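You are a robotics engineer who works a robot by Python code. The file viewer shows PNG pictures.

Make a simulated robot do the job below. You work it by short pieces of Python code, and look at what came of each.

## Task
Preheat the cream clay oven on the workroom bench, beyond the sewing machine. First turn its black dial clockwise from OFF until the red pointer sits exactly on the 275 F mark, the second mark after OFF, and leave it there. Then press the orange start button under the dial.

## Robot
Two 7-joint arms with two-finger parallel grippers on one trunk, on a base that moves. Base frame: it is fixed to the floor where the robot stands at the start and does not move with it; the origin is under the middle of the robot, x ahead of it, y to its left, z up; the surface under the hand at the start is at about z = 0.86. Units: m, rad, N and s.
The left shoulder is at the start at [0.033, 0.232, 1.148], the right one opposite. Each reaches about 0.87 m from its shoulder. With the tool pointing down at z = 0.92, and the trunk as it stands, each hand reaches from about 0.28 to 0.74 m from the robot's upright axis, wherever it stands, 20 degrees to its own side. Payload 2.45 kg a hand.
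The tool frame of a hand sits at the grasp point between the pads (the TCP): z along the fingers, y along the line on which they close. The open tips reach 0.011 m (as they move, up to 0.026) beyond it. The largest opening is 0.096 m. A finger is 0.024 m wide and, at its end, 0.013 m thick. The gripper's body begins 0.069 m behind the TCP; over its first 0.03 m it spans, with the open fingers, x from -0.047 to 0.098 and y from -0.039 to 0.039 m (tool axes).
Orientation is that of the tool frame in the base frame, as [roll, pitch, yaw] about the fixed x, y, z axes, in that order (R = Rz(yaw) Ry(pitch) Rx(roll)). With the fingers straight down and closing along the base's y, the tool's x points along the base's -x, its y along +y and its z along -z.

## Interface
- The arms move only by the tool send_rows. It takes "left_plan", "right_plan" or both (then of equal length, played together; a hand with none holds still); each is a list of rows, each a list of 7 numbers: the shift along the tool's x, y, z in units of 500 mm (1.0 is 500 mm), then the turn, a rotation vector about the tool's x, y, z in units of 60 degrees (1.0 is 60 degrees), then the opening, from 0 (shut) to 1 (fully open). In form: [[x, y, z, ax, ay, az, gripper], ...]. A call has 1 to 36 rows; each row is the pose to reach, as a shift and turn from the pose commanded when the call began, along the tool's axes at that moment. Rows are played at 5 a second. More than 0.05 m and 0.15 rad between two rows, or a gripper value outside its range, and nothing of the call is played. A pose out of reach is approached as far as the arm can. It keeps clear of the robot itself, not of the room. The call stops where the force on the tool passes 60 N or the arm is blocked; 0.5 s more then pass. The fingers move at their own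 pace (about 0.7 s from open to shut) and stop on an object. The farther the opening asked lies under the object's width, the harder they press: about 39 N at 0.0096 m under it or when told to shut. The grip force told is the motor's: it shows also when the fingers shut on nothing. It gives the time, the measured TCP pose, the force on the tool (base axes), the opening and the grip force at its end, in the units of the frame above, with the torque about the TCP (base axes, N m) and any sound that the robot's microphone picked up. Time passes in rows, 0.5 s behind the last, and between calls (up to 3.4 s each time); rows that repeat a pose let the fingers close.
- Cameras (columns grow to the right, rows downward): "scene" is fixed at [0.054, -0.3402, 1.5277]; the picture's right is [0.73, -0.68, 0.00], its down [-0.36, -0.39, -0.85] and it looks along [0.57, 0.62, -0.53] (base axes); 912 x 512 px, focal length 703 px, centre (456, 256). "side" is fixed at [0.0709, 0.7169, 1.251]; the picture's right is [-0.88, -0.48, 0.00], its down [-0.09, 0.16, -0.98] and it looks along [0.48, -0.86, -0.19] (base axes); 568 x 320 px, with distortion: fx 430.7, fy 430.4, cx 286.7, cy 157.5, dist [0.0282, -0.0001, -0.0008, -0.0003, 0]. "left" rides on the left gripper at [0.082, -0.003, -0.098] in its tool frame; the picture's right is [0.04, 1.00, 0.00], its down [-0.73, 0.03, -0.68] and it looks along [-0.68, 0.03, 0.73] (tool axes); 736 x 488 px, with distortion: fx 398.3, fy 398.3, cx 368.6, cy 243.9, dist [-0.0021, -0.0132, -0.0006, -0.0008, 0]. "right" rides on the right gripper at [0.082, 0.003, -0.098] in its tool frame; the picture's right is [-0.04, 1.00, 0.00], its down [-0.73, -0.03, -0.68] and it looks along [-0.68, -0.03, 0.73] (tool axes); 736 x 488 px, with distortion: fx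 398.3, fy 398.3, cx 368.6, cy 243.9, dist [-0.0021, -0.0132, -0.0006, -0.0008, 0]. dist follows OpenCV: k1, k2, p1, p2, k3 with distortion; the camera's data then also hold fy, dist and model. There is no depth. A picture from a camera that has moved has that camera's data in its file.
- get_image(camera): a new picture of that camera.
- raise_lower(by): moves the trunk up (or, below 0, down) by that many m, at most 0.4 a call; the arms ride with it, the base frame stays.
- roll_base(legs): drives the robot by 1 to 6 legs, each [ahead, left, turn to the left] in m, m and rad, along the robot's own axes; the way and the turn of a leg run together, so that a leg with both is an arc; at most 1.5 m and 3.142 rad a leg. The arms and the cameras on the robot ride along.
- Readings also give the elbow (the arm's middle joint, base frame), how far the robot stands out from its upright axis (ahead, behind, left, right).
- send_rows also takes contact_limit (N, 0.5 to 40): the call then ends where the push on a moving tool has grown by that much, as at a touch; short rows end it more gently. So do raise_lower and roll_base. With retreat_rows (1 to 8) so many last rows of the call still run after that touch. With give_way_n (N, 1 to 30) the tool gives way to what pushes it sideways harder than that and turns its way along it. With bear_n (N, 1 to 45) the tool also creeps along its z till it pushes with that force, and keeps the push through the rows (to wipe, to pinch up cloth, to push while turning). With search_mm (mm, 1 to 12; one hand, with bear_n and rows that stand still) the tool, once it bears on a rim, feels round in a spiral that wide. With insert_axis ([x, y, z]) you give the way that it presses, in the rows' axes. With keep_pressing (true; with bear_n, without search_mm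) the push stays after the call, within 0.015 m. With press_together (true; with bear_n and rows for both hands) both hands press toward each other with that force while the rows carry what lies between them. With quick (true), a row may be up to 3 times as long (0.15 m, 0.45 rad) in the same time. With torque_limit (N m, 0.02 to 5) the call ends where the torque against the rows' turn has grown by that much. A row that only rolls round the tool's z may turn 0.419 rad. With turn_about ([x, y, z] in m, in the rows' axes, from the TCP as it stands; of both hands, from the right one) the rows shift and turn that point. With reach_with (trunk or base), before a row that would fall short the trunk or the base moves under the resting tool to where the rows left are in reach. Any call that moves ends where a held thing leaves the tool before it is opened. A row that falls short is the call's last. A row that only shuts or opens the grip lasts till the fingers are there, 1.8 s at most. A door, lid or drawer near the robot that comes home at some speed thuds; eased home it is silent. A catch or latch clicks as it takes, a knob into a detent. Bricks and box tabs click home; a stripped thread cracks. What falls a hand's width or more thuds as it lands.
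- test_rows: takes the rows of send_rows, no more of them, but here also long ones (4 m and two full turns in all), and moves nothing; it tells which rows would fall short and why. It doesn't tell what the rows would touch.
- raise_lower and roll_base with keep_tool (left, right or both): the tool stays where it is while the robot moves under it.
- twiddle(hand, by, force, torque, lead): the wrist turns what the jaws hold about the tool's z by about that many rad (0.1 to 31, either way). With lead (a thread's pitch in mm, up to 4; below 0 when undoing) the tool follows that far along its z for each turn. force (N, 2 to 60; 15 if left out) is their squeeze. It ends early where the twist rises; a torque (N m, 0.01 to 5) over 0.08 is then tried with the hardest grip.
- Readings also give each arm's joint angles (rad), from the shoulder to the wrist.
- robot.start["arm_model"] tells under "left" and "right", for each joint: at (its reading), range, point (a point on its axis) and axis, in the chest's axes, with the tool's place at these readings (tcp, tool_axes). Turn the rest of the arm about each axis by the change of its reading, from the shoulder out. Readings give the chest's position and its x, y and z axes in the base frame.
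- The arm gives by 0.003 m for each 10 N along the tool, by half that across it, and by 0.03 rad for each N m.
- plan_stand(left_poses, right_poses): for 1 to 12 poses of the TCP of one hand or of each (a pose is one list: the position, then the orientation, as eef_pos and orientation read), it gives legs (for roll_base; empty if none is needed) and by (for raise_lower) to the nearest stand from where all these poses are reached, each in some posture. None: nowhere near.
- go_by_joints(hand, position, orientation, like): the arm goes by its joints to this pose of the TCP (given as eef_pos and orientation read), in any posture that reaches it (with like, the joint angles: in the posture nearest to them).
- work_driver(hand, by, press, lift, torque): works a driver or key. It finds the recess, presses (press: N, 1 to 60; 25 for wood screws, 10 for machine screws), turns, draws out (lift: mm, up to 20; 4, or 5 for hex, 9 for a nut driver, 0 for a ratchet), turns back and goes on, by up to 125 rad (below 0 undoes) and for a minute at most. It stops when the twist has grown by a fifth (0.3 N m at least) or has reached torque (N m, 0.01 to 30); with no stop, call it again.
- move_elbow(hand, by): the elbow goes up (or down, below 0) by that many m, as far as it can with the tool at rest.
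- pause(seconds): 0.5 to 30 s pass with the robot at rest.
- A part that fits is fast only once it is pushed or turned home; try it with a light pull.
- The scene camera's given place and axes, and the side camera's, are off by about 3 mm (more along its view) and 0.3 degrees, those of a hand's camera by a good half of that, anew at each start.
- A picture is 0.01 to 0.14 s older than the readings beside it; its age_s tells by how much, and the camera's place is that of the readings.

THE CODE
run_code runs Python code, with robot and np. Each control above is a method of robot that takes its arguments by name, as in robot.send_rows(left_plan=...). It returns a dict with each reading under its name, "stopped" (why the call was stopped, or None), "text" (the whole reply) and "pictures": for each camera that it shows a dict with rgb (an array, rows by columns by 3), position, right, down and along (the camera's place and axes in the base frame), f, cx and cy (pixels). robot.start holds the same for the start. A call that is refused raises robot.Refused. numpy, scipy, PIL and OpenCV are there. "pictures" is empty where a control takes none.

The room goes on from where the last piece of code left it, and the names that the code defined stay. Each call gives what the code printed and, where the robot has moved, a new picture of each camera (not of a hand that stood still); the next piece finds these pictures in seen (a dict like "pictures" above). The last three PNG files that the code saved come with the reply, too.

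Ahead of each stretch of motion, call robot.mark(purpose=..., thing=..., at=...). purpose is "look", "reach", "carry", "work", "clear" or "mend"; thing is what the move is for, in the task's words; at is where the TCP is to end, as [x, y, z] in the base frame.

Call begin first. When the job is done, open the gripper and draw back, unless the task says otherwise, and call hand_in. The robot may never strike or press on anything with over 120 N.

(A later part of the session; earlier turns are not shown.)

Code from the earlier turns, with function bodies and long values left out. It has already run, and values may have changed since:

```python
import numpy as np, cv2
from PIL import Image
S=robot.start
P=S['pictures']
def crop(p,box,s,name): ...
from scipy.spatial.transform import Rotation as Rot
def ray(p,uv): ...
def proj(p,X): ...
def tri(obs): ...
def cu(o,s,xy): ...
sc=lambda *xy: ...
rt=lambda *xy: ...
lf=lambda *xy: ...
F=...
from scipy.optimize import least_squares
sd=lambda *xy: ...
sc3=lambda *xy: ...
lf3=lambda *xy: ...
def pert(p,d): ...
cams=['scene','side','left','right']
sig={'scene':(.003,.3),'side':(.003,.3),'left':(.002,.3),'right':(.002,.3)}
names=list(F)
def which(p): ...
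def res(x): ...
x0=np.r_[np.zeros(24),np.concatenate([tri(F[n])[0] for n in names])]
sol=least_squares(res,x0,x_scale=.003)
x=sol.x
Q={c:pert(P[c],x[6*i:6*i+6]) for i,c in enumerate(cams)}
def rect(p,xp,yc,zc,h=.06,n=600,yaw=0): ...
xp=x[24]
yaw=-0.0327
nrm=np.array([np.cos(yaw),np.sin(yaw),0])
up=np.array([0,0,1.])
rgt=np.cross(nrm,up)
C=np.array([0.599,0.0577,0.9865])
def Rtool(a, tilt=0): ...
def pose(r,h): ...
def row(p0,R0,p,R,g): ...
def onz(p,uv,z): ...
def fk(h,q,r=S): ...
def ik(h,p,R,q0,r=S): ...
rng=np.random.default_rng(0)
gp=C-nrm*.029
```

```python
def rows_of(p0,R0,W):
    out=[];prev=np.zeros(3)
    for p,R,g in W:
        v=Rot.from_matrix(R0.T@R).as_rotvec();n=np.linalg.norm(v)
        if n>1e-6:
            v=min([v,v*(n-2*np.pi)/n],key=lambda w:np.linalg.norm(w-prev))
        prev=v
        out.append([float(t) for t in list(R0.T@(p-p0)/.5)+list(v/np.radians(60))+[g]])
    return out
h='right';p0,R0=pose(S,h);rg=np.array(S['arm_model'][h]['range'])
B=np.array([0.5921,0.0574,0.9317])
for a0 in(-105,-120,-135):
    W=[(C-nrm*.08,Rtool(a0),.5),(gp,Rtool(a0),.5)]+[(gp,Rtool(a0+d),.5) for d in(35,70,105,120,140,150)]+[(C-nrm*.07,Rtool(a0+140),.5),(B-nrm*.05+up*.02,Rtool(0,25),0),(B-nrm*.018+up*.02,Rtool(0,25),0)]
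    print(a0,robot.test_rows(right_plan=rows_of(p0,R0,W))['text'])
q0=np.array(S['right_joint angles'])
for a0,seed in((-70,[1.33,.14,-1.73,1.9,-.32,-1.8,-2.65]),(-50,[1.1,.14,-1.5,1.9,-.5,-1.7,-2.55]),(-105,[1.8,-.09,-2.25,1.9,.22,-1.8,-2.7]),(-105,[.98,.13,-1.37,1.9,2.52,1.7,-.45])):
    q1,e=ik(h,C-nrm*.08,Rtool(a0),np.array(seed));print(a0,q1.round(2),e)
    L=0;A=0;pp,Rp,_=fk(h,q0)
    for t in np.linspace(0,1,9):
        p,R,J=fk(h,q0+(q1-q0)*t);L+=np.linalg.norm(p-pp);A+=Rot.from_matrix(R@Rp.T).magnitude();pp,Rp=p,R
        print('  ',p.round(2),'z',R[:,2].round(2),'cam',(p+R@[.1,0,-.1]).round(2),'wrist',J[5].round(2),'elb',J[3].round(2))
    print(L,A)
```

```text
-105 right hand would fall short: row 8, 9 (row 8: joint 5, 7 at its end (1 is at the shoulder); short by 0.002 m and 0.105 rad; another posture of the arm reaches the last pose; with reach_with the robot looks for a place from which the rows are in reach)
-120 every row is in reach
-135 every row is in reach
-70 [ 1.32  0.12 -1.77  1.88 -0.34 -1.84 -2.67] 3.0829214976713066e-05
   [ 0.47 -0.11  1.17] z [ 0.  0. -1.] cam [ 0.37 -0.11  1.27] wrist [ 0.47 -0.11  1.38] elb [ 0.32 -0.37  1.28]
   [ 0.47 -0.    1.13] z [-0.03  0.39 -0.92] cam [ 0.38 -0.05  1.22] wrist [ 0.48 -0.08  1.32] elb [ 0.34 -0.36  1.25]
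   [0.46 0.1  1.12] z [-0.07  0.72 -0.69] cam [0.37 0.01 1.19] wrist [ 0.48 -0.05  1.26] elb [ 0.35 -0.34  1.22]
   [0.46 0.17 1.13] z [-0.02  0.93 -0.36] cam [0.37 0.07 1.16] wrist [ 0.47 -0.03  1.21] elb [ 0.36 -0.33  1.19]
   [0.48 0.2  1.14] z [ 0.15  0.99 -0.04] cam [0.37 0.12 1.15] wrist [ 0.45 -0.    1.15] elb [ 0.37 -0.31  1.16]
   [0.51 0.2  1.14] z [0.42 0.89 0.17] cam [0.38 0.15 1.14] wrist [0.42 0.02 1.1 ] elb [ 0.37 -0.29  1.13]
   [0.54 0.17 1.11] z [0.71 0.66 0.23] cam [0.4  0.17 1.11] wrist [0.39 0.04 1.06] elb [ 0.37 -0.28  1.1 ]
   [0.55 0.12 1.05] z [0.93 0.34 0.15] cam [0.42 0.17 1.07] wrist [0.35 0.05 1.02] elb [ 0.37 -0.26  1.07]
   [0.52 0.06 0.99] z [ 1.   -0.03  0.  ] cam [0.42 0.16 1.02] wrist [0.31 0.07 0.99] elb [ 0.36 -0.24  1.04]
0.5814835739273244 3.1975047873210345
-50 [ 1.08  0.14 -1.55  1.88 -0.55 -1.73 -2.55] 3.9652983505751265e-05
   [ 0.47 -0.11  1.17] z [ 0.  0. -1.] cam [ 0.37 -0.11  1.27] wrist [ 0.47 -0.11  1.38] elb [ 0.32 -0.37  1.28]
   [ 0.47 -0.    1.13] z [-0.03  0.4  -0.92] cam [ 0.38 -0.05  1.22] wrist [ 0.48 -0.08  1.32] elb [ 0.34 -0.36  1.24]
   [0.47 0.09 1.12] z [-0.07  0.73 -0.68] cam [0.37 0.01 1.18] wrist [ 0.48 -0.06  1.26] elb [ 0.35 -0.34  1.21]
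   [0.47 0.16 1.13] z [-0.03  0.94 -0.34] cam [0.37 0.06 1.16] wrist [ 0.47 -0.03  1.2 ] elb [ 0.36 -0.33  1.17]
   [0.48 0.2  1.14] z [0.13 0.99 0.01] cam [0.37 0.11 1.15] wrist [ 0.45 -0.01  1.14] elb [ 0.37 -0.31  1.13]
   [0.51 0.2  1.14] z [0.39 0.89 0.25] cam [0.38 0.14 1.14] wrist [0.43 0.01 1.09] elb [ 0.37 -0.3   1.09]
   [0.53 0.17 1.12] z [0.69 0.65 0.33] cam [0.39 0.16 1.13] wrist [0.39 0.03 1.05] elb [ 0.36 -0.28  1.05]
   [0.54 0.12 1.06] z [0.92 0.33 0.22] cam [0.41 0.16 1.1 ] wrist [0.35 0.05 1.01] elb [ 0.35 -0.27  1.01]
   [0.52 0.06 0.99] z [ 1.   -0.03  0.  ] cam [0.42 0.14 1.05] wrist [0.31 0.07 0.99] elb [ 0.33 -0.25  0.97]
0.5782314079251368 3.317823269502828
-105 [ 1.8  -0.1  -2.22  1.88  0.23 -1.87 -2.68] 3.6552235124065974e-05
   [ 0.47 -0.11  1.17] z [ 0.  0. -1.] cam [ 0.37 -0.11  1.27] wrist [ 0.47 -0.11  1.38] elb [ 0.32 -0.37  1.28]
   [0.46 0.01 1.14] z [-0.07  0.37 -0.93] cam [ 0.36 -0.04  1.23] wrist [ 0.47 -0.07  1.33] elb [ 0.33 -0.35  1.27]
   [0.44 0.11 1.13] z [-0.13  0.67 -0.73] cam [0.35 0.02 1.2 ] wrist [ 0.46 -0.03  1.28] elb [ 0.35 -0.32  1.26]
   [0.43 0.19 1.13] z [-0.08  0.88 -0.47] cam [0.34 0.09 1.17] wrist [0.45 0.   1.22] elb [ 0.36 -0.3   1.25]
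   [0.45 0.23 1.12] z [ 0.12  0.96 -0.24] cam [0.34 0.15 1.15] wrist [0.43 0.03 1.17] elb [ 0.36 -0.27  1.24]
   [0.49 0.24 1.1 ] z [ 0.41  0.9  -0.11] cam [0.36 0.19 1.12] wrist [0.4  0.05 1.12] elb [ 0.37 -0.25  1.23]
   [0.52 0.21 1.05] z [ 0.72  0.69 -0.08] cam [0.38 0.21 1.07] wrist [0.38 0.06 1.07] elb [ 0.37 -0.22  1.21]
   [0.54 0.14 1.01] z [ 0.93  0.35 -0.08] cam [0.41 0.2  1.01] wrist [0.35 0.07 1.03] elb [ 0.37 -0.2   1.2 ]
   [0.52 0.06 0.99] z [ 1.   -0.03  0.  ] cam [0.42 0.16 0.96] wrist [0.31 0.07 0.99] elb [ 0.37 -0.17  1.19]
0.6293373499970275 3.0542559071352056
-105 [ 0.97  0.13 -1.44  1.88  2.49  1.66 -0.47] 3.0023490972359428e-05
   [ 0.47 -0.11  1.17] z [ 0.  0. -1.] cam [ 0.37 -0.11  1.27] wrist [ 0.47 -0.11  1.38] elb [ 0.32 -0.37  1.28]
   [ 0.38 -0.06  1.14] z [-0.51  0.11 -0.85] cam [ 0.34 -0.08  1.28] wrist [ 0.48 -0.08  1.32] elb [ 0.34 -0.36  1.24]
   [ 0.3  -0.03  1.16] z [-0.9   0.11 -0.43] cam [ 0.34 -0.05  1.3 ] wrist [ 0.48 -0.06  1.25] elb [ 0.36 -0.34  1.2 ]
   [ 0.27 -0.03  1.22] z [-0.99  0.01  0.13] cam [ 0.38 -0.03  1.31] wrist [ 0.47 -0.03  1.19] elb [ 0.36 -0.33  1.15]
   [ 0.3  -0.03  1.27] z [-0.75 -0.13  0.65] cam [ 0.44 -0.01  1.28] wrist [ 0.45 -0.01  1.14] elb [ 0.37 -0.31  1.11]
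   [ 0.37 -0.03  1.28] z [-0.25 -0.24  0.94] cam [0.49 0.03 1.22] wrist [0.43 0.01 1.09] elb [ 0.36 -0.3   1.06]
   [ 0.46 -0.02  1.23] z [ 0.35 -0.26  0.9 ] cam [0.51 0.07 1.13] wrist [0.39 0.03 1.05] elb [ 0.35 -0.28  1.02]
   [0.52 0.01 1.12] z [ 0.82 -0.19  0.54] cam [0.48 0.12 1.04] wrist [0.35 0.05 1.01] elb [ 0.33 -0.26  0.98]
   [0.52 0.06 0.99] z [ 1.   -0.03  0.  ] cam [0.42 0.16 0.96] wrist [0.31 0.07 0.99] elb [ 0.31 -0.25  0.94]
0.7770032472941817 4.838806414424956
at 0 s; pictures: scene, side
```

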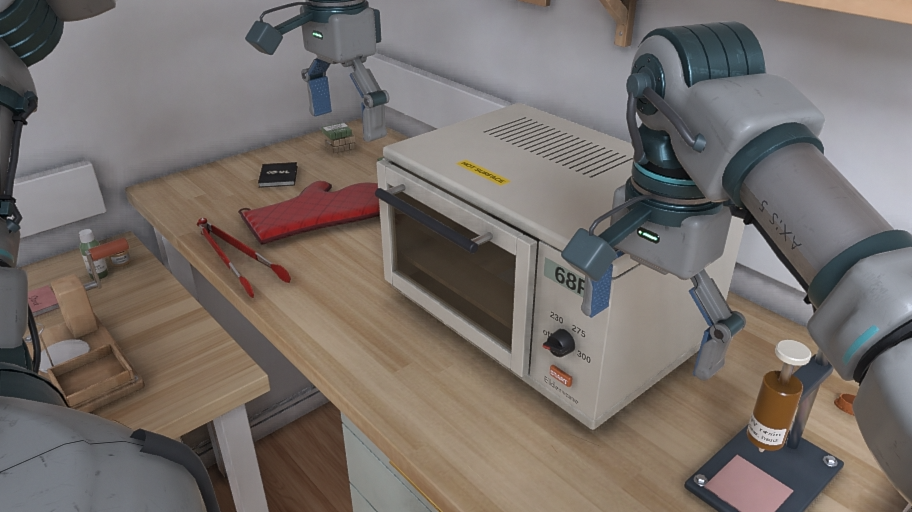

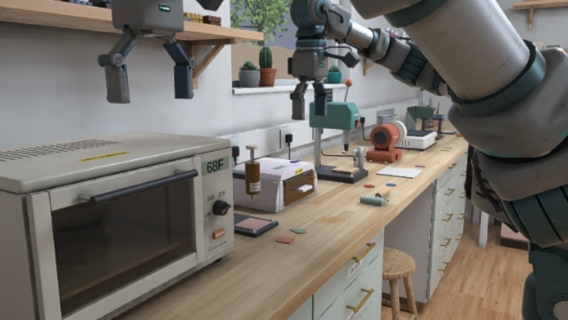

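```python
def ease(t): return t*t*(3-2*t)
def slerp(Ra,Rb,t): return Ra@Rot.from_rotvec(t*Rot.from_matrix(Ra.T@Rb).as_rotvec()).as_matrix()
A0=-125
pre=C-nrm*.07;R1=Rtool(A0);G=.52
N=20
W=[(p0+(pre-p0)*ease(i/N),slerp(R0,R1,ease(i/N)),1+(G-1)*min(1,i/14)) for i in range(1,N+1)]
rows=rows_of(p0,R0,W)
t=robot.test_rows(right_plan=rows)['text'];print(t)
if 'every row' in t:
    robot.mark(purpose='reach',thing='black dial of the clay oven',at=[float(v) for v in gp])
    r=robot.send_rows(right_plan=rows);print(r['text'])
    cmd=(pre,R1)
```

```text
every row is in reach
clock: 5.0
left_eef_pos: [0.4851, 0.3174, 1.229]
left_orientation: [-3.14, -0.001, -3.14]
left_ft_force: [0.0, 0.3, -0.5]
left_wrist_torque: [-0.02, 0.01, -0.02]
left_grip_width: 0.0961
left_grasp_force: 0.0
left_joint angles: [-0.436, 2.47, 0.744, 1.426, 2.318, -1.682, 0.454]
left_elbow: [0.1896, 0.4285, 1.3834]
right_eef_pos: [0.5277, 0.0597, 0.9878]
right_orientation: [1.574, 0.611, 1.537]
right_ft_force: [0.5, 0.3, 0.1]
right_wrist_torque: [0.04, -0.03, 0.02]
right_grip_width: 0.0498
right_grasp_force: 0.1
right_joint angles: [1.89, -0.148, -2.279, 1.878, -2.819, 1.834, 0.206]
right_elbow: [0.3672, -0.1603, 1.2117]
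right joints allow a turn about the tool's z of: [2.793, -3.491]
trunk travel left (down, up): [-0.316, 0.251]
robot x, y, heading: [-0.0004, 0.0009, 0.005]
stands out: [0.554, 0.276, 0.515, 0.293]
chest position: [0.0181, 0.0019, 1.1465]
chest axes: [[0.9977, -0.0001, -0.0685], [0.0, 1.0, -0.0025], [0.0685, 0.0025, 0.9976]]
at 5 s; pictures: scene, right, side
```

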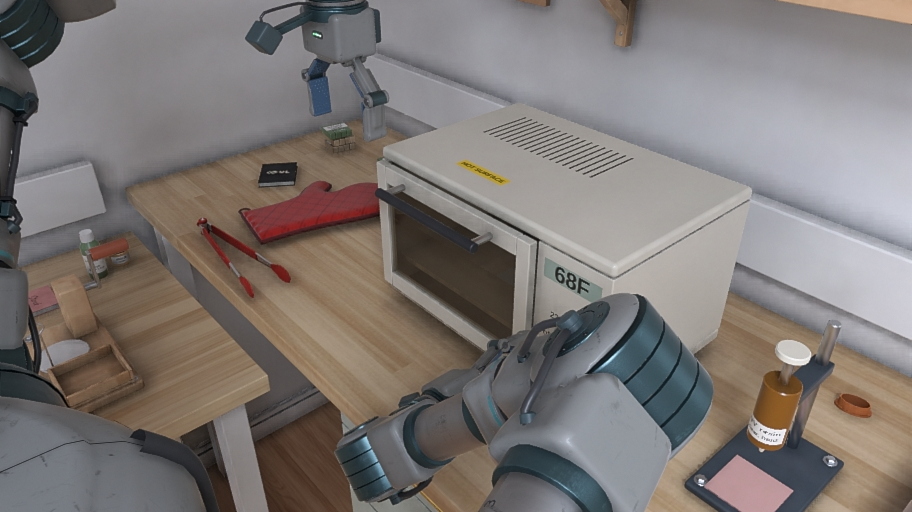

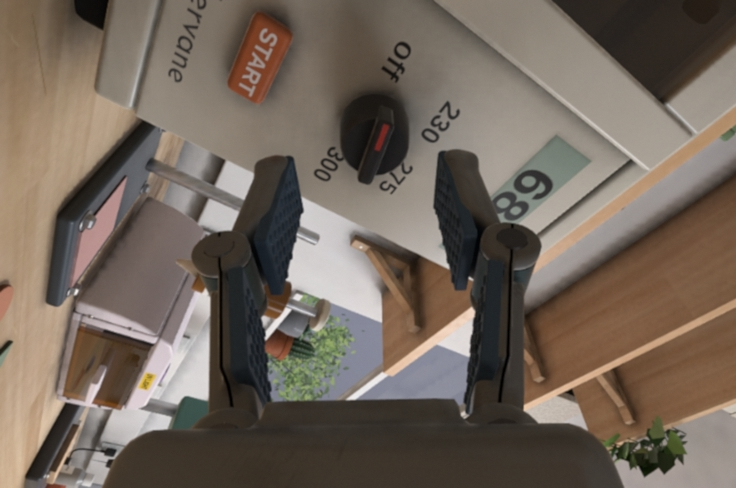

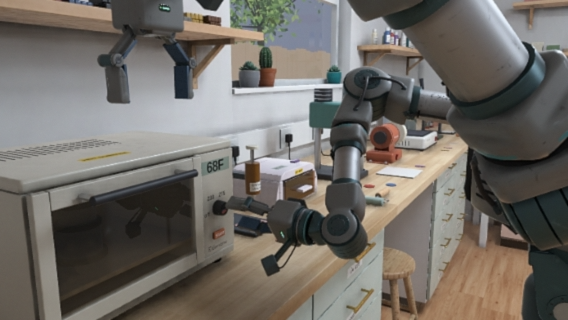

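```python
P1=dict(seen); P1['left']=robot.get_image(camera='left')['pictures']['left']
g=robot.get_image(camera='right');print(g['text']);P1['right']=g['pictures']['right']
crop(P1['right'],(210,0,500,220),5,'a.png')
crop(P1['side'],(190,170,300,260),10,'b.png')
crop(P1['left'],(0,0,260,200),5,'c.png')
for n in('230','275','red','start','o'):
    j=names.index(n);print(n,((proj(P1['right'],x[24+3*j:27+3*j])[0]-(210,0))*5+2).round())
```

```text
taken
230 [1141.  590.]
275 [916. 869.]
red [839. 658.]
start [203. 286.]
o [942. 211.]
at 5 s; pictures: a.png, b.png, c.png
```

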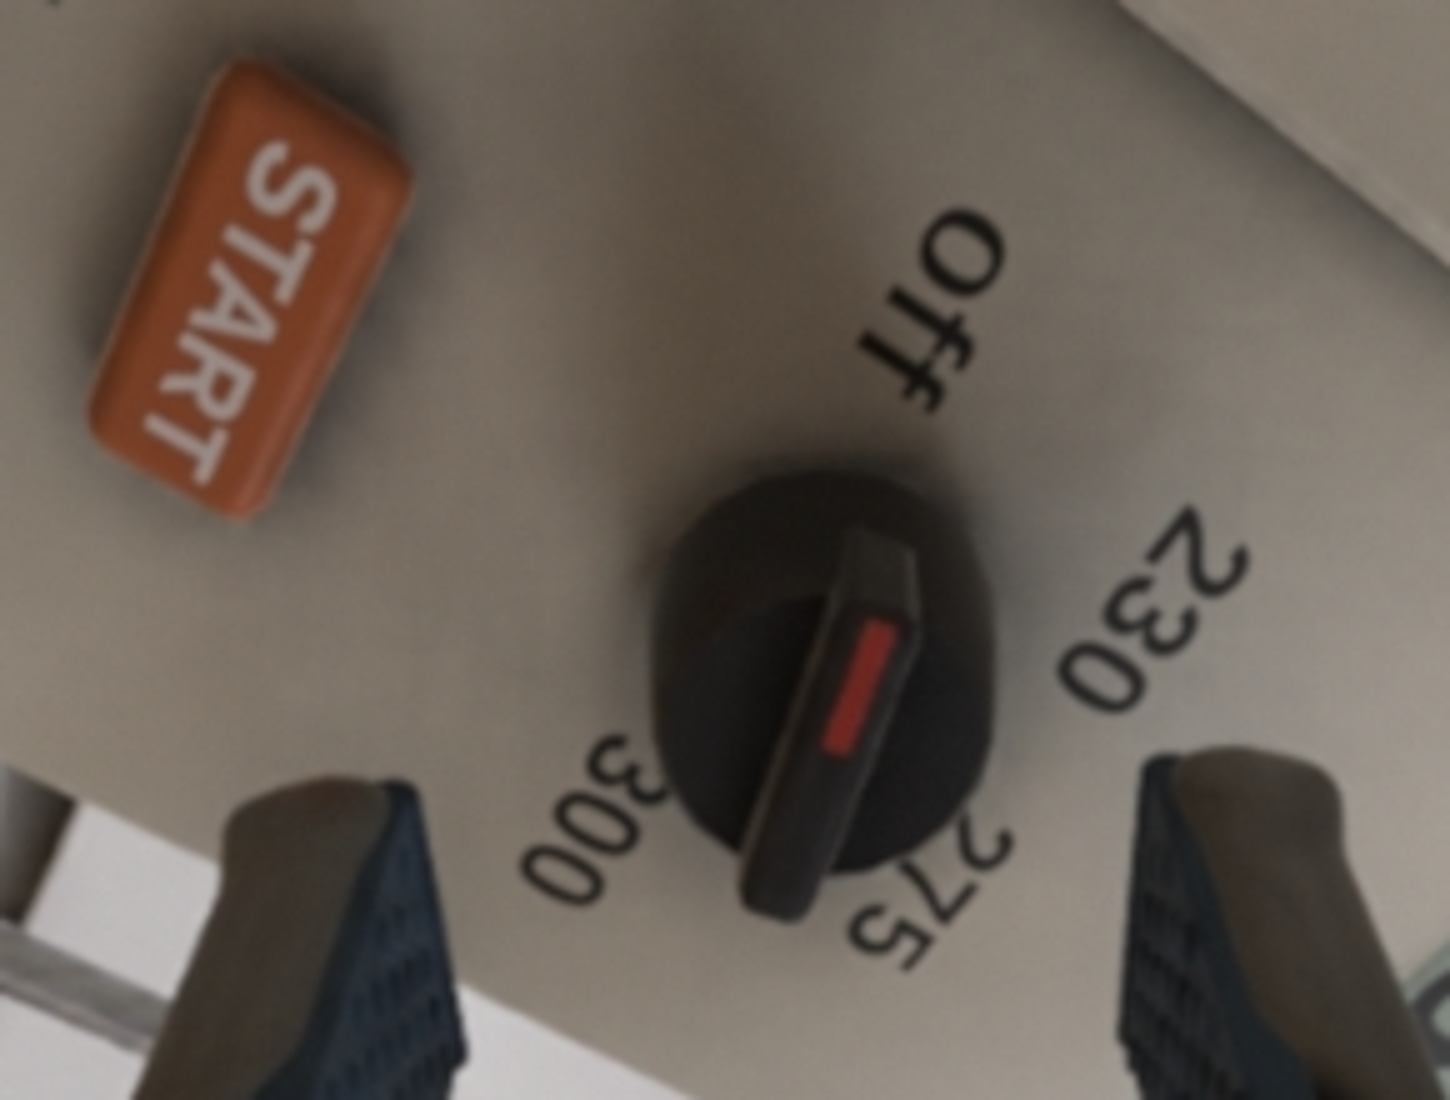

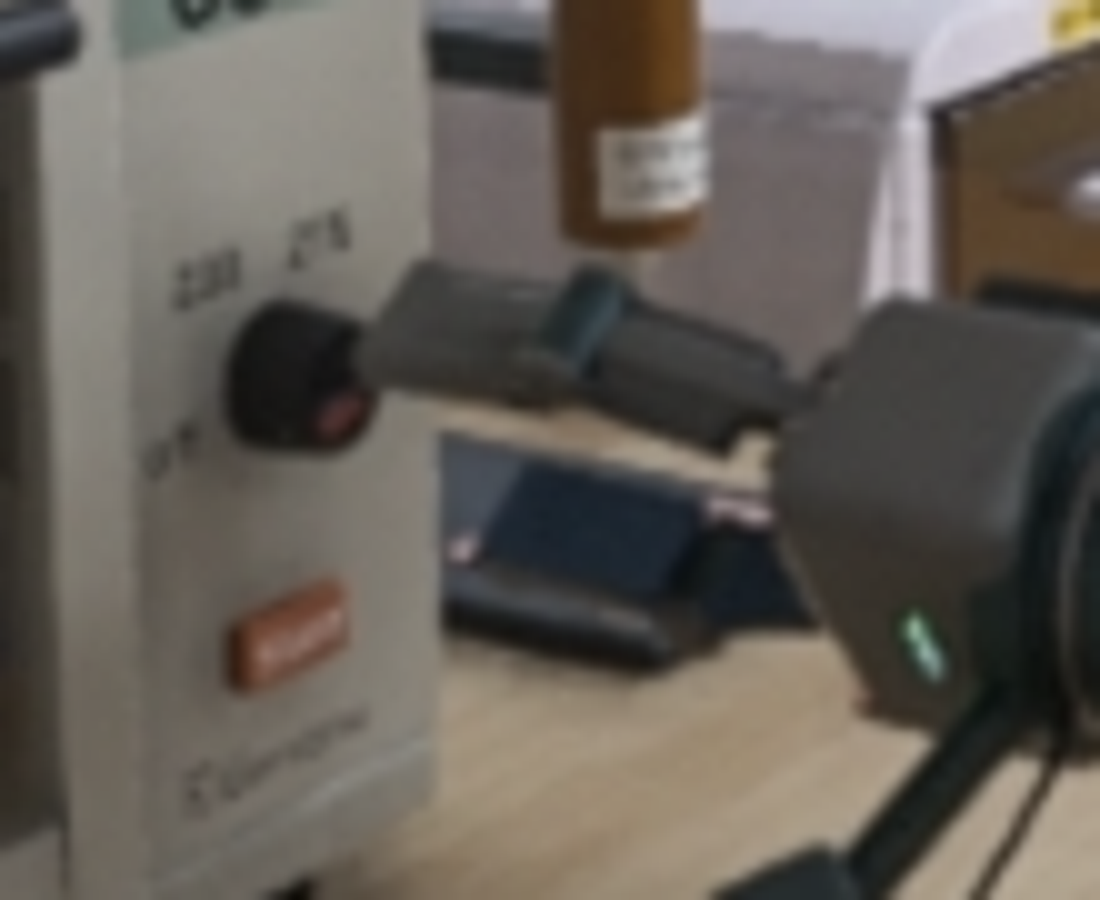

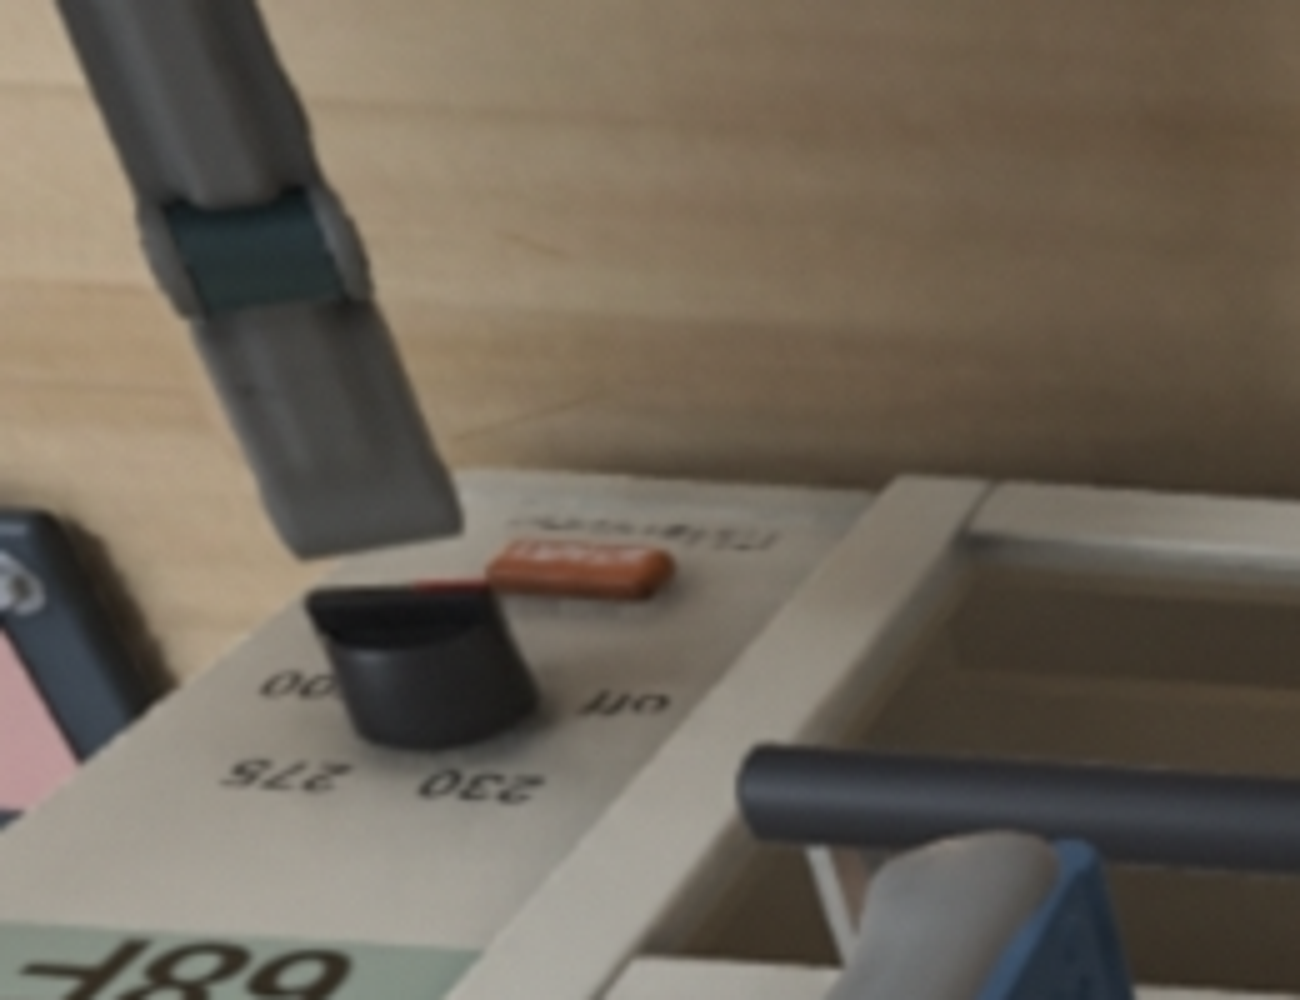

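```python
r1=lambda *xy:(P1['right'],cu((210,0),5,xy))
F['230'].append(r1(1150,614));F['275'].append(r1(934,889));F['red'].append(r1(859,690));F['start'].append(r1(234,320));F['o'].append(r1(962,252))
F['300']=[sc(443,700),r1(594,824)]
names=list(F)
def which(p):
    for D in ALL:
        for c in D:
            if D[c] is p:return c
ALL=[P,P1]
def pertl(p,d):
    M=np.stack([p['right'],p['down'],p['along']],1)
    return pert(p,np.r_[M@d[:3],M@d[3:]])
pt,Rt=pose(r,'right')
sig={'scene':(.002,.2),'side':(.002,.2),'left':(.0012,.12),'right':(.0012,.12)}
def res(x):
    D={c:x[6*i:6*i+6] for i,c in enumerate(cams)}
    rr=[]
    for c in cams: rr+=list(D[c][:3]/sig[c][0])+list(D[c][3:]/np.radians(sig[c][1]))
    for j,n in enumerate(names):
        X=x[27+3*j:30+3*j]
        for p,uv in F[n]: rr+=list((proj(pertl(p,D[which(p)]),X)[0]-uv)/.5)
    q=pertl(P1['right'],D['right'])
    for s,xy in((-1,(414,787)),(1,(1146,762))):
        rr+=list((proj(q,pt+Rt@(x[24:27]*[1,s,1]))[0]-r1(*xy)[1])/.5)
    rr+=[(x[24]-.011)/.001,(x[25]-.025)/.0005]
    return np.array(rr)
x0=np.r_[np.zeros(24),.011,.025,.022,np.concatenate([tri(F[n])[0] for n in names])]
sol=least_squares(res,x0,x_scale=.003);x=sol.x
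D={c:x[6*i:6*i+6] for i,c in enumerate(cams)}
for c in cams:print(c,(D[c][:3]*1000).round(1),np.degrees(D[c][3:]).round(2))
print('tip',x[24:27].round(4));X3={n:x[27+3*j:30+3*j] for j,n in enumerate(names)}
for n in names:print(n,X3[n].round(4))
print(np.abs(sol.fun[24:]).max()*.5)
def rect2(p,c,h=.05,n=800):
    u=(np.arange(n)+.5)/n*2*h-h;U,V=np.meshgrid(u,u)
    X=(c+U[...,None]*rgt-V[...,None]*up).reshape(-1,3)
    uv=proj(p,X).reshape(n,n,2).astype(np.float32)
    return cv2.remap(p['rgb'],uv[...,0],uv[...,1],cv2.INTER_CUBIC)
def guides(im,angs=(-105,-35,35,105),rad=(.0145,.0294),h=.05):
    im=(255*(im/255.)**.6).astype(np.uint8);n=im.shape[0];c=n//2
    for a in angs: cv2.line(im,(c,c),(int(c+c*np.sin(np.radians(a))),int(c-c*np.cos(np.radians(a)))),(0,255,0),1,cv2.LINE_AA)
    for q in rad: cv2.circle(im,(c,c),int(round(q/h*c)),(0,255,255),1,cv2.LINE_AA)
    return im
dp=np.mean([X3[n]@nrm for n in('230','275','300','o')]);dr=X3['red']@nrm
print('panel',dp,'red height',dp-dr,'button height',dp-X3['start']@nrm)
Cn=(X3['230']+X3['275'])/2-up*.0294*np.cos(np.radians(35));Cn+=nrm*(dp-Cn@nrm);print(Cn)
q=pertl(P1['right'],D['right'])
Image.fromarray(np.hstack([guides(rect2(q,Cn)),guides(rect2(q,Cn-nrm*(dp-dr)),angs=(-105,75,-15,165))])).save('a.png')
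```

```text
scene [-1.8  1.7  2.1] [-0.15 -0.07  0.13]
side [0.2 0.1 0.5] [ 0.04  0.05 -0.04]
left [-1.4  0.4 -1.9] [ 0.04 -0.1  -0.09]
right [ 2.1  1.1 -1.5] [-0.09  0.05  0.03]
tip [0.0113 0.0251 0.0222]
230 [0.5965 0.0753 1.0146]
275 [0.5953 0.0411 1.0151]
red [0.5709 0.0668 0.9889]
start [0.589  0.0581 0.9366]
dispTL [0.5967 0.0995 1.0885]
dispBL [0.5938 0.0969 1.0661]
o [0.5969 0.0909 0.9825]
brand [0.5957 0.0581 0.91  ]
corner [0.5959 0.0044 0.8816]
doorTR [0.5859 0.1139 1.1038]
doorTL [0.5938 0.4156 1.1046]
doorBR [0.5852 0.1137 0.9013]
doorBL [0.5942 0.4166 0.9006]
winBR [0.5862 0.1366 0.9268]
winTR [0.5855 0.1357 1.0792]
winBL [0.5944 0.3953 0.9254]
300 [0.5951 0.0294 0.9832]
0.5651029413003812
panel 0.5936956160883332 red height 0.025246829323456677 button height 0.006938101612847802
[0.59591712 0.05820383 0.99076048]
at 5 s; pictures: a.png
```

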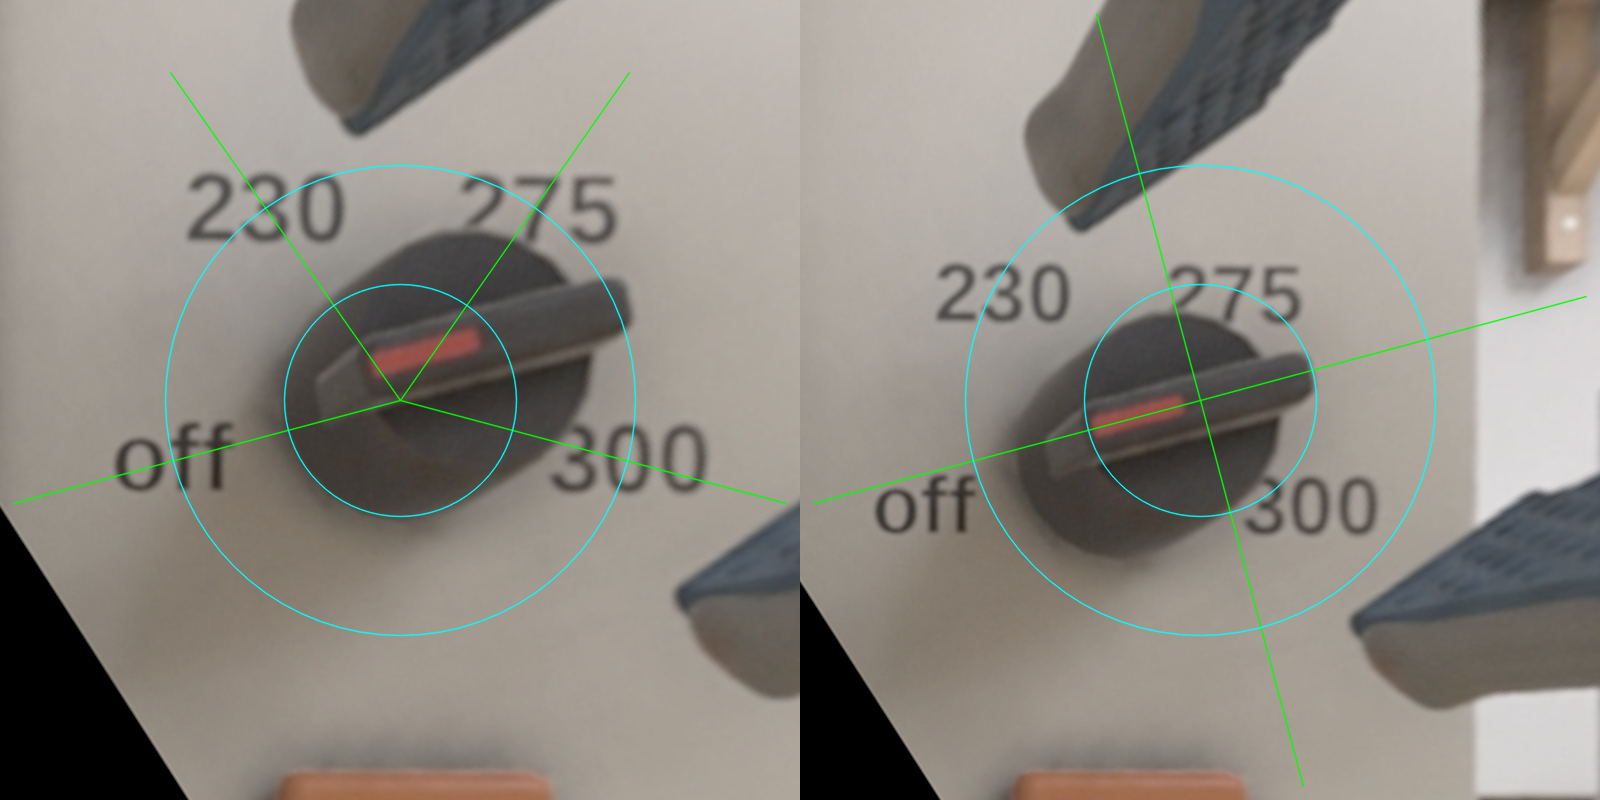

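```python
C=Cn.copy();gp=C-nrm*.0305
p0,R0=pose(r,'right');R1=Rtool(A0)
N=6
W=[(p0+(gp-p0)*ease(i/N),slerp(R0,R1,ease(i/N)),G+(.43-G)*i/N) for i in range(1,N+1)]
robot.mark(purpose='reach',thing='black dial of the clay oven',at=[float(v) for v in gp])
r=robot.send_rows(right_plan=rows_of(p0,R0,W),contact_limit=8);print(r['text']);print(gp)
q=pertl(robot.get_image(camera='right')['pictures']['right'],D['right'])
HR=dp-dr
Image.fromarray(np.hstack([guides(rect2(q,C)),guides(rect2(q,C-nrm*HR),angs=(-105,75,-15,165))])).save('a.png')
crop(robot.get_image(camera='left')['pictures']['left'],(0,0,260,200),4,'c.png')
```

```text
clock: 7.3
left_eef_pos: [0.4851, 0.3175, 1.229]
left_orientation: [-3.14, -0.001, -3.14]
left_ft_force: [-0.1, -0.3, 0.0]
left_wrist_torque: [-0.01, 0.02, 0.0]
left_grip_width: 0.0961
left_grasp_force: 0.1
left_joint angles: [-0.436, 2.47, 0.744, 1.426, 2.318, -1.682, 0.454]
left_elbow: [0.1896, 0.4285, 1.3834]
right_eef_pos: [0.5648, 0.0589, 0.9895]
right_orientation: [1.567, 0.612, 1.54]
right_ft_force: [1.6, -1.4, 0.3]
right_wrist_torque: [0.0, 0.01, 0.0]
right_grip_width: 0.0408
right_grasp_force: 0.1
right_joint angles: [1.897, -0.129, -2.3, 1.784, -2.843, 1.721, 0.187]
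right_elbow: [0.3628, -0.1661, 1.2129]
right joints allow a turn about the tool's z of: [2.793, -3.491]
trunk travel left (down, up): [-0.316, 0.251]
robot x, y, heading: [-0.0004, 0.0009, 0.005]
stands out: [0.591, 0.276, 0.515, 0.292]
chest position: [0.0182, 0.0018, 1.1465]
chest axes: [[0.9976, -0.0002, -0.0686], [0.0, 1.0, -0.0025], [0.0686, 0.0025, 0.9976]]
[0.56543342 0.059201   0.99076048]
at 7 s; pictures: scene, right, side, a.png, c.png
```

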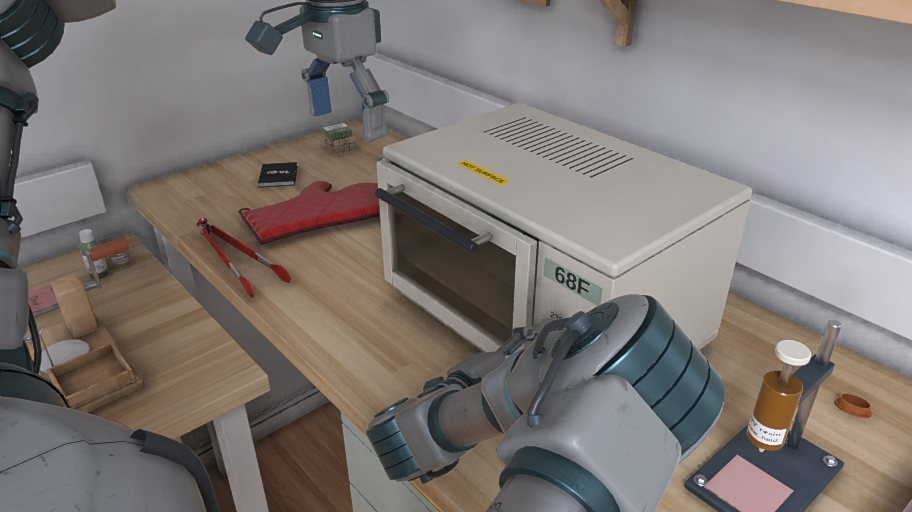

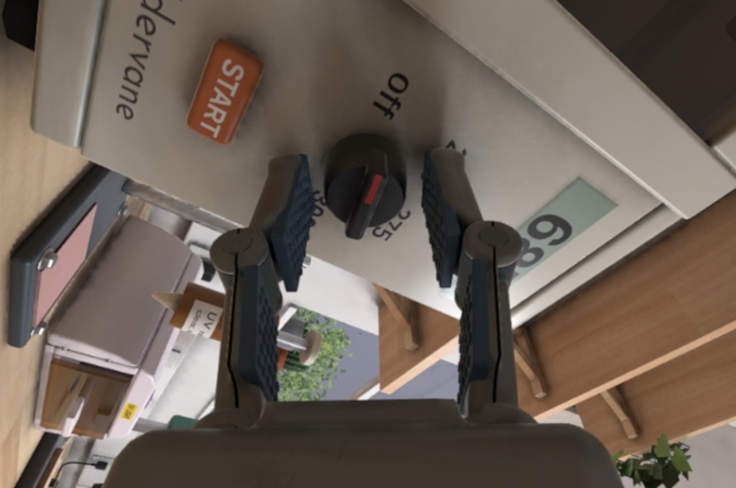

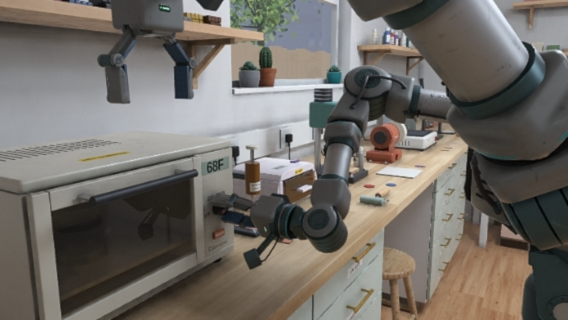

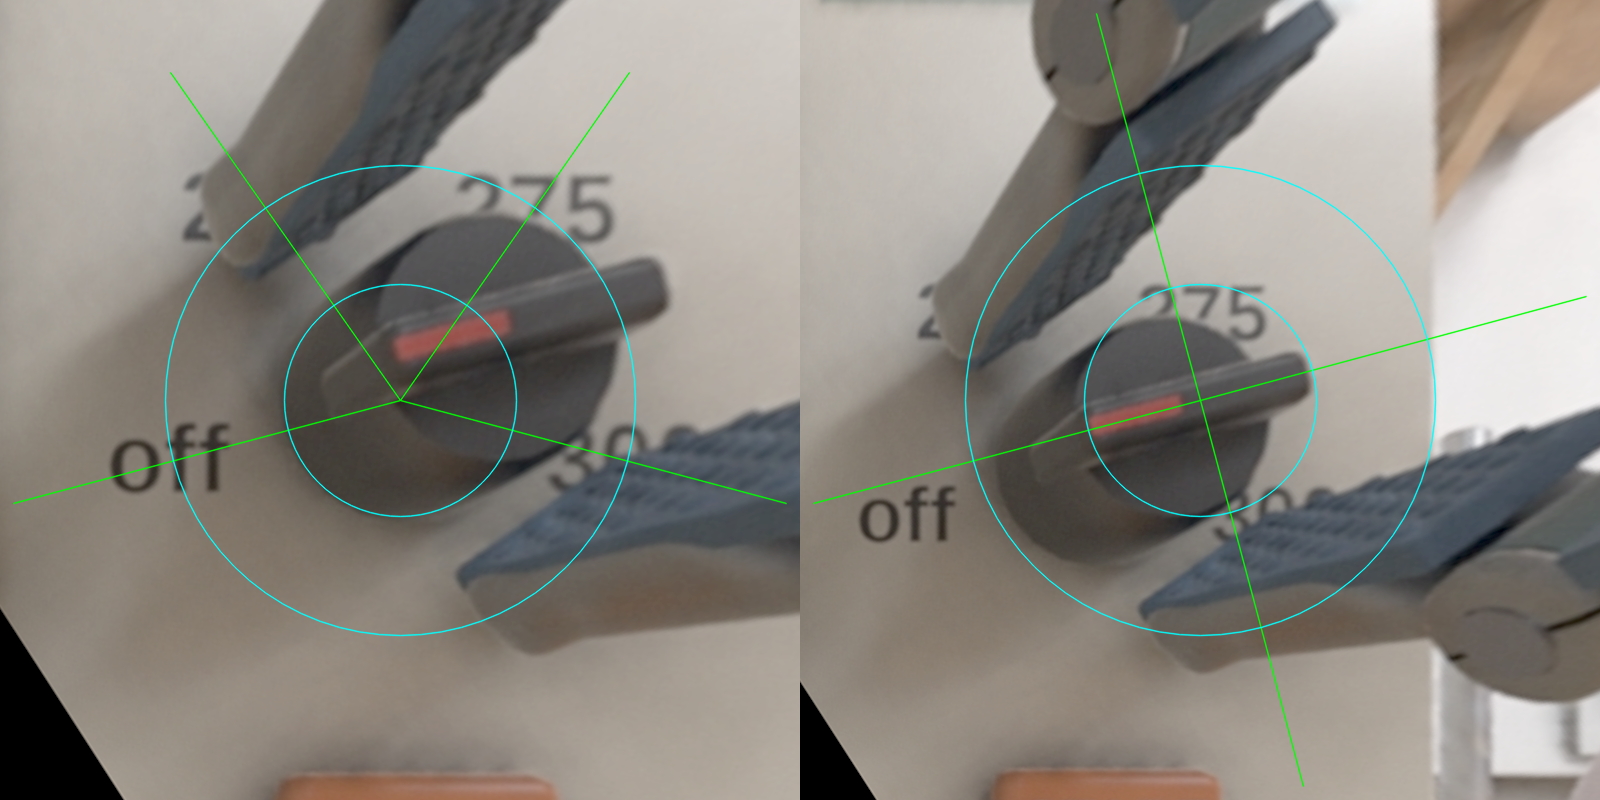

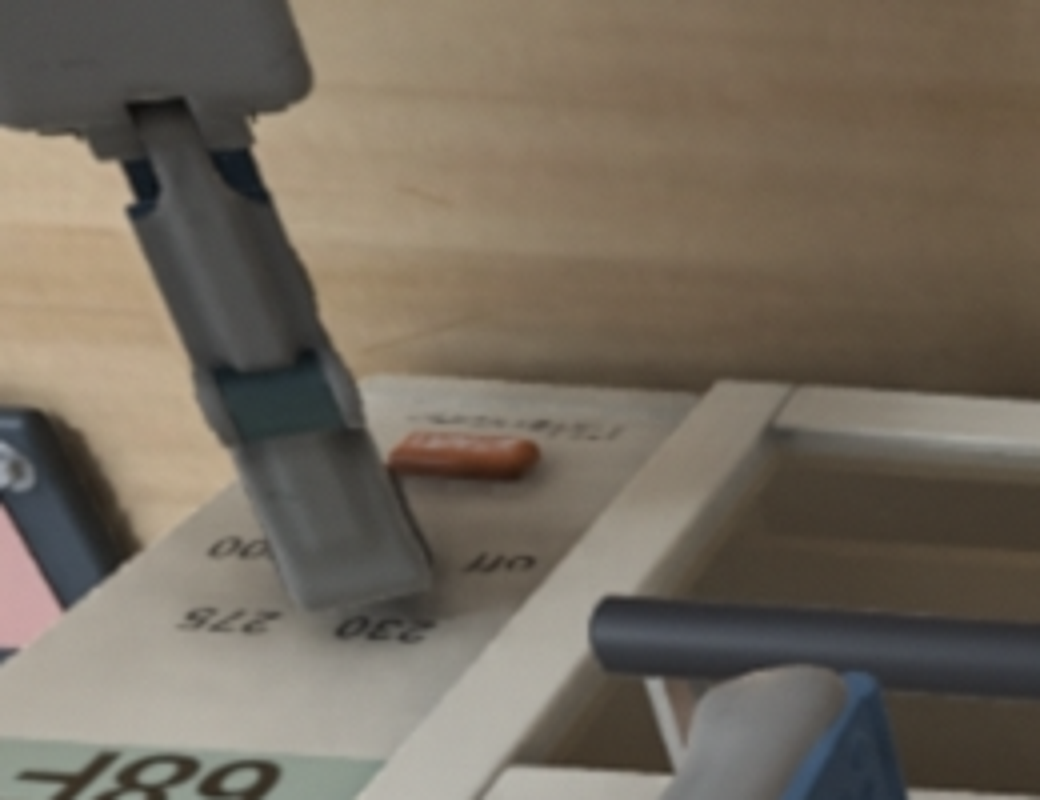

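```python
p0,R0=pose(r,'right');GG=.225
pg=p0+np.array([.0005,.0005,.0007])
robot.mark(purpose='reach',thing='black dial of the clay oven',at=[float(v) for v in pg])
r=robot.send_rows(right_plan=rows_of(p0,R0,[(pg,R0,.33),(pg,R0,.27),(pg,R0,GG)]))
def brief(r): print(r['stopped'],'\n'+'\n'.join(l for l in r['text'].split('\n') if not l.startswith(('left','trunk','chest','stands','robot x'))))
brief(r)
print(robot.test_rows(right_plan=[[0,0,0,0,0,d/60,GG] for d in(35,70,105,140,146)])['text'])
def look(angs,c=None):
    c=C if c is None else c
    q=pertl(robot.get_image(camera='right')['pictures']['right'],D['right'])
    Image.fromarray(np.hstack([guides(rect2(q,c)),guides(rect2(q,c-nrm*HR),angs=angs)])).save('a.png')
    im=rect2(q,c-nrm*HR,h=.02).astype(float)
    m=(im[...,0]>1.7*im[...,1])&(im[...,0]>1.7*im[...,2])&(im[...,0]>60)
    ys,xs=np.nonzero(m);pts=np.c_[xs-399.5,399.5-ys]*.05;mu=pts.mean(0)
    v=np.linalg.svd(pts-mu,full_matrices=False)[2][0];v*=np.sign(v@mu)
    print('pointer: centre mm',mu.round(2),'bearing',np.degrees(np.arctan2(*mu)).round(1),'direction',np.degrees(np.arctan2(*v)).round(1))
    return q
q=look((-105,75,-15,165))
```

```text
None 
clock: 8.2
right_eef_pos: [0.5652, 0.0586, 0.989]
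right_orientation: [1.572, 0.611, 1.541]
right_ft_force: [-1.7, -1.5, 0.1]
right_mean force: [-1.27, -1.31, 0.43]
right_wrist_torque: [-0.03, 0.06, -0.01]
right_grip_width: 0.0308
right_grasp_force: 38.0
right_joint angles: [1.895, -0.129, -2.299, 1.782, -2.841, 1.721, 0.187]
right_elbow: [0.3635, -0.1659, 1.2094]
right joints allow a turn about the tool's z of: [2.793, -3.491]
every row is in reach
pointer: centre mm [-7.42 -1.61] bearing -102.3 direction -104.5
at 8 s; pictures: scene, right, side, a.png
```

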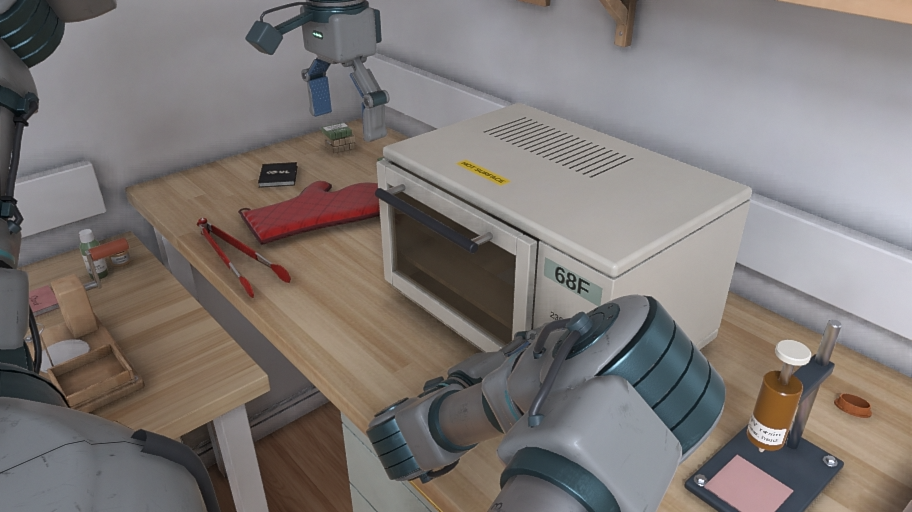

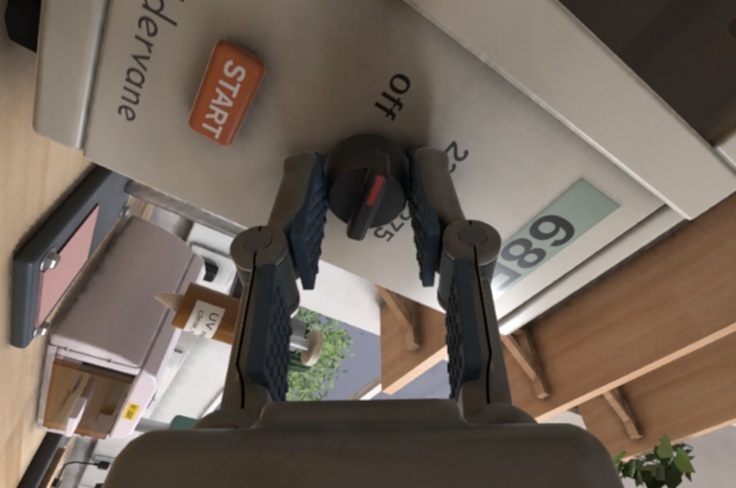

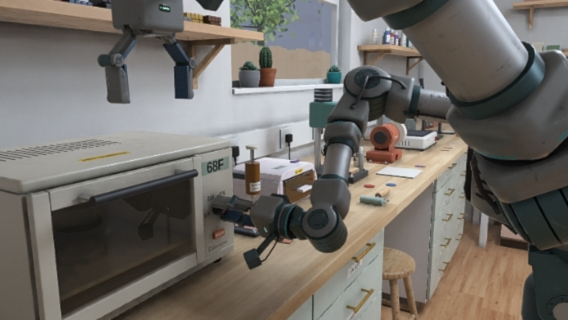

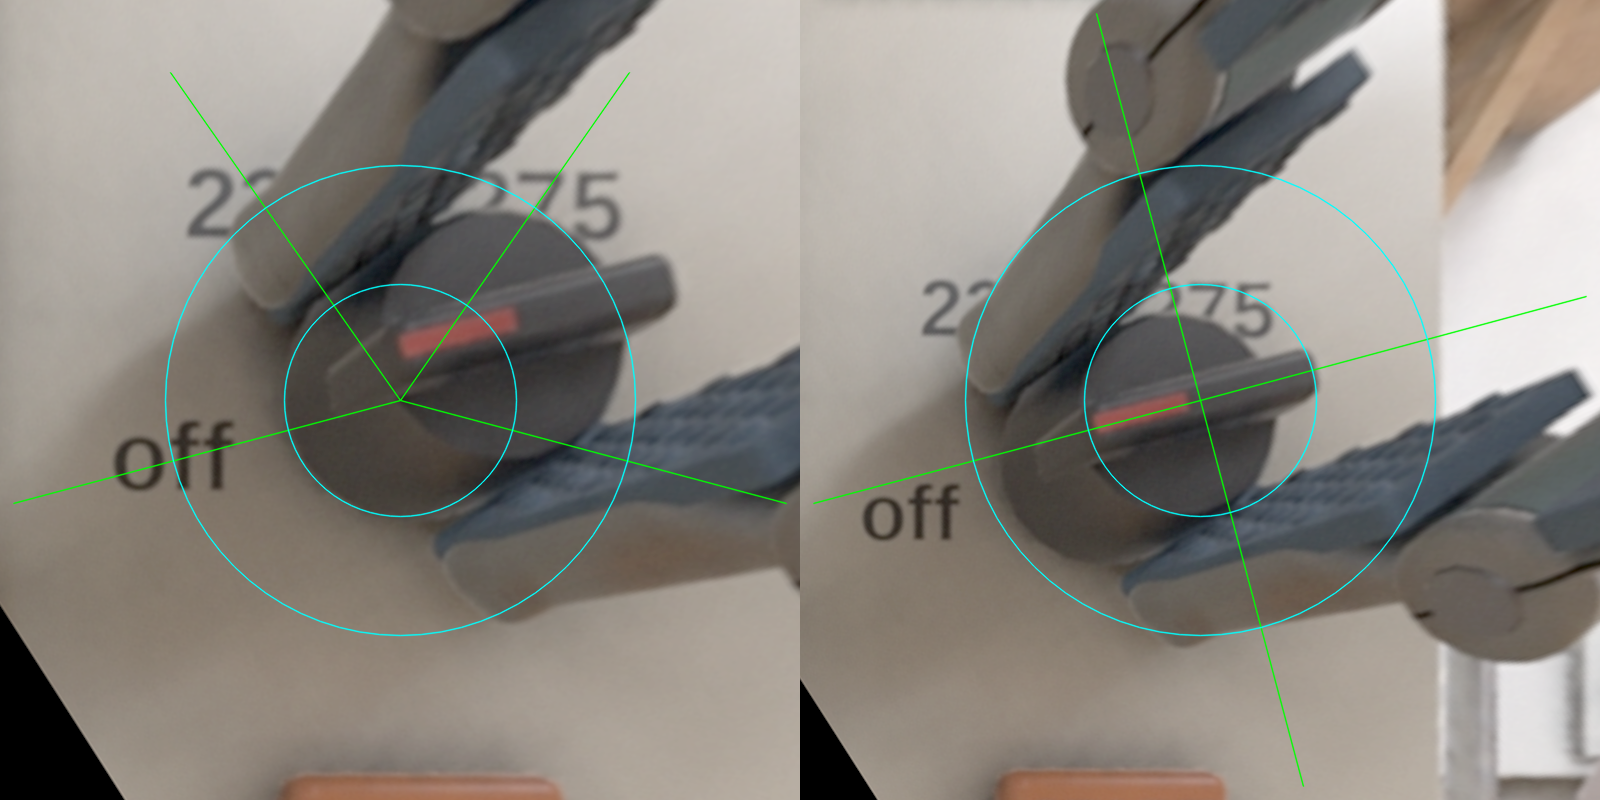

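```python
robot.mark(purpose='work',thing='black dial of the clay oven',at=[float(v) for v in r['right_eef_pos']])
N=22
sp=np.minimum(np.minimum(np.arange(1,N+1)/4,np.arange(N,0,-1)/5),1);s=np.cumsum(sp)/sp.sum()
r=robot.send_rows(right_plan=[[0,0,0,0,0,float(140*t/60),GG] for t in s],torque_limit=.8)
brief(r)
q=look((35,215,125,-55))
```

```text
None 
clock: 13.1
right_eef_pos: [0.5651, 0.0585, 0.9891]
right_orientation: [-1.569, -1.307, -1.603]
right_ft_force: [-2.1, -2.6, 0.1]
right_wrist_torque: [0.0, 0.06, -0.09]
right_grip_width: 0.0305
right_grasp_force: 38.1
right_joint angles: [1.874, -0.12, -2.29, 1.777, -2.861, 1.726, 2.616]
right_elbow: [0.3674, -0.1641, 1.2108]
right joints allow a turn about the tool's z of: [0.349, -5.934]
heard: click, click
pointer: centre mm [7.59 5.34] bearing 54.9 direction 35.3
at 13 s; pictures: scene, right, side, a.png
```

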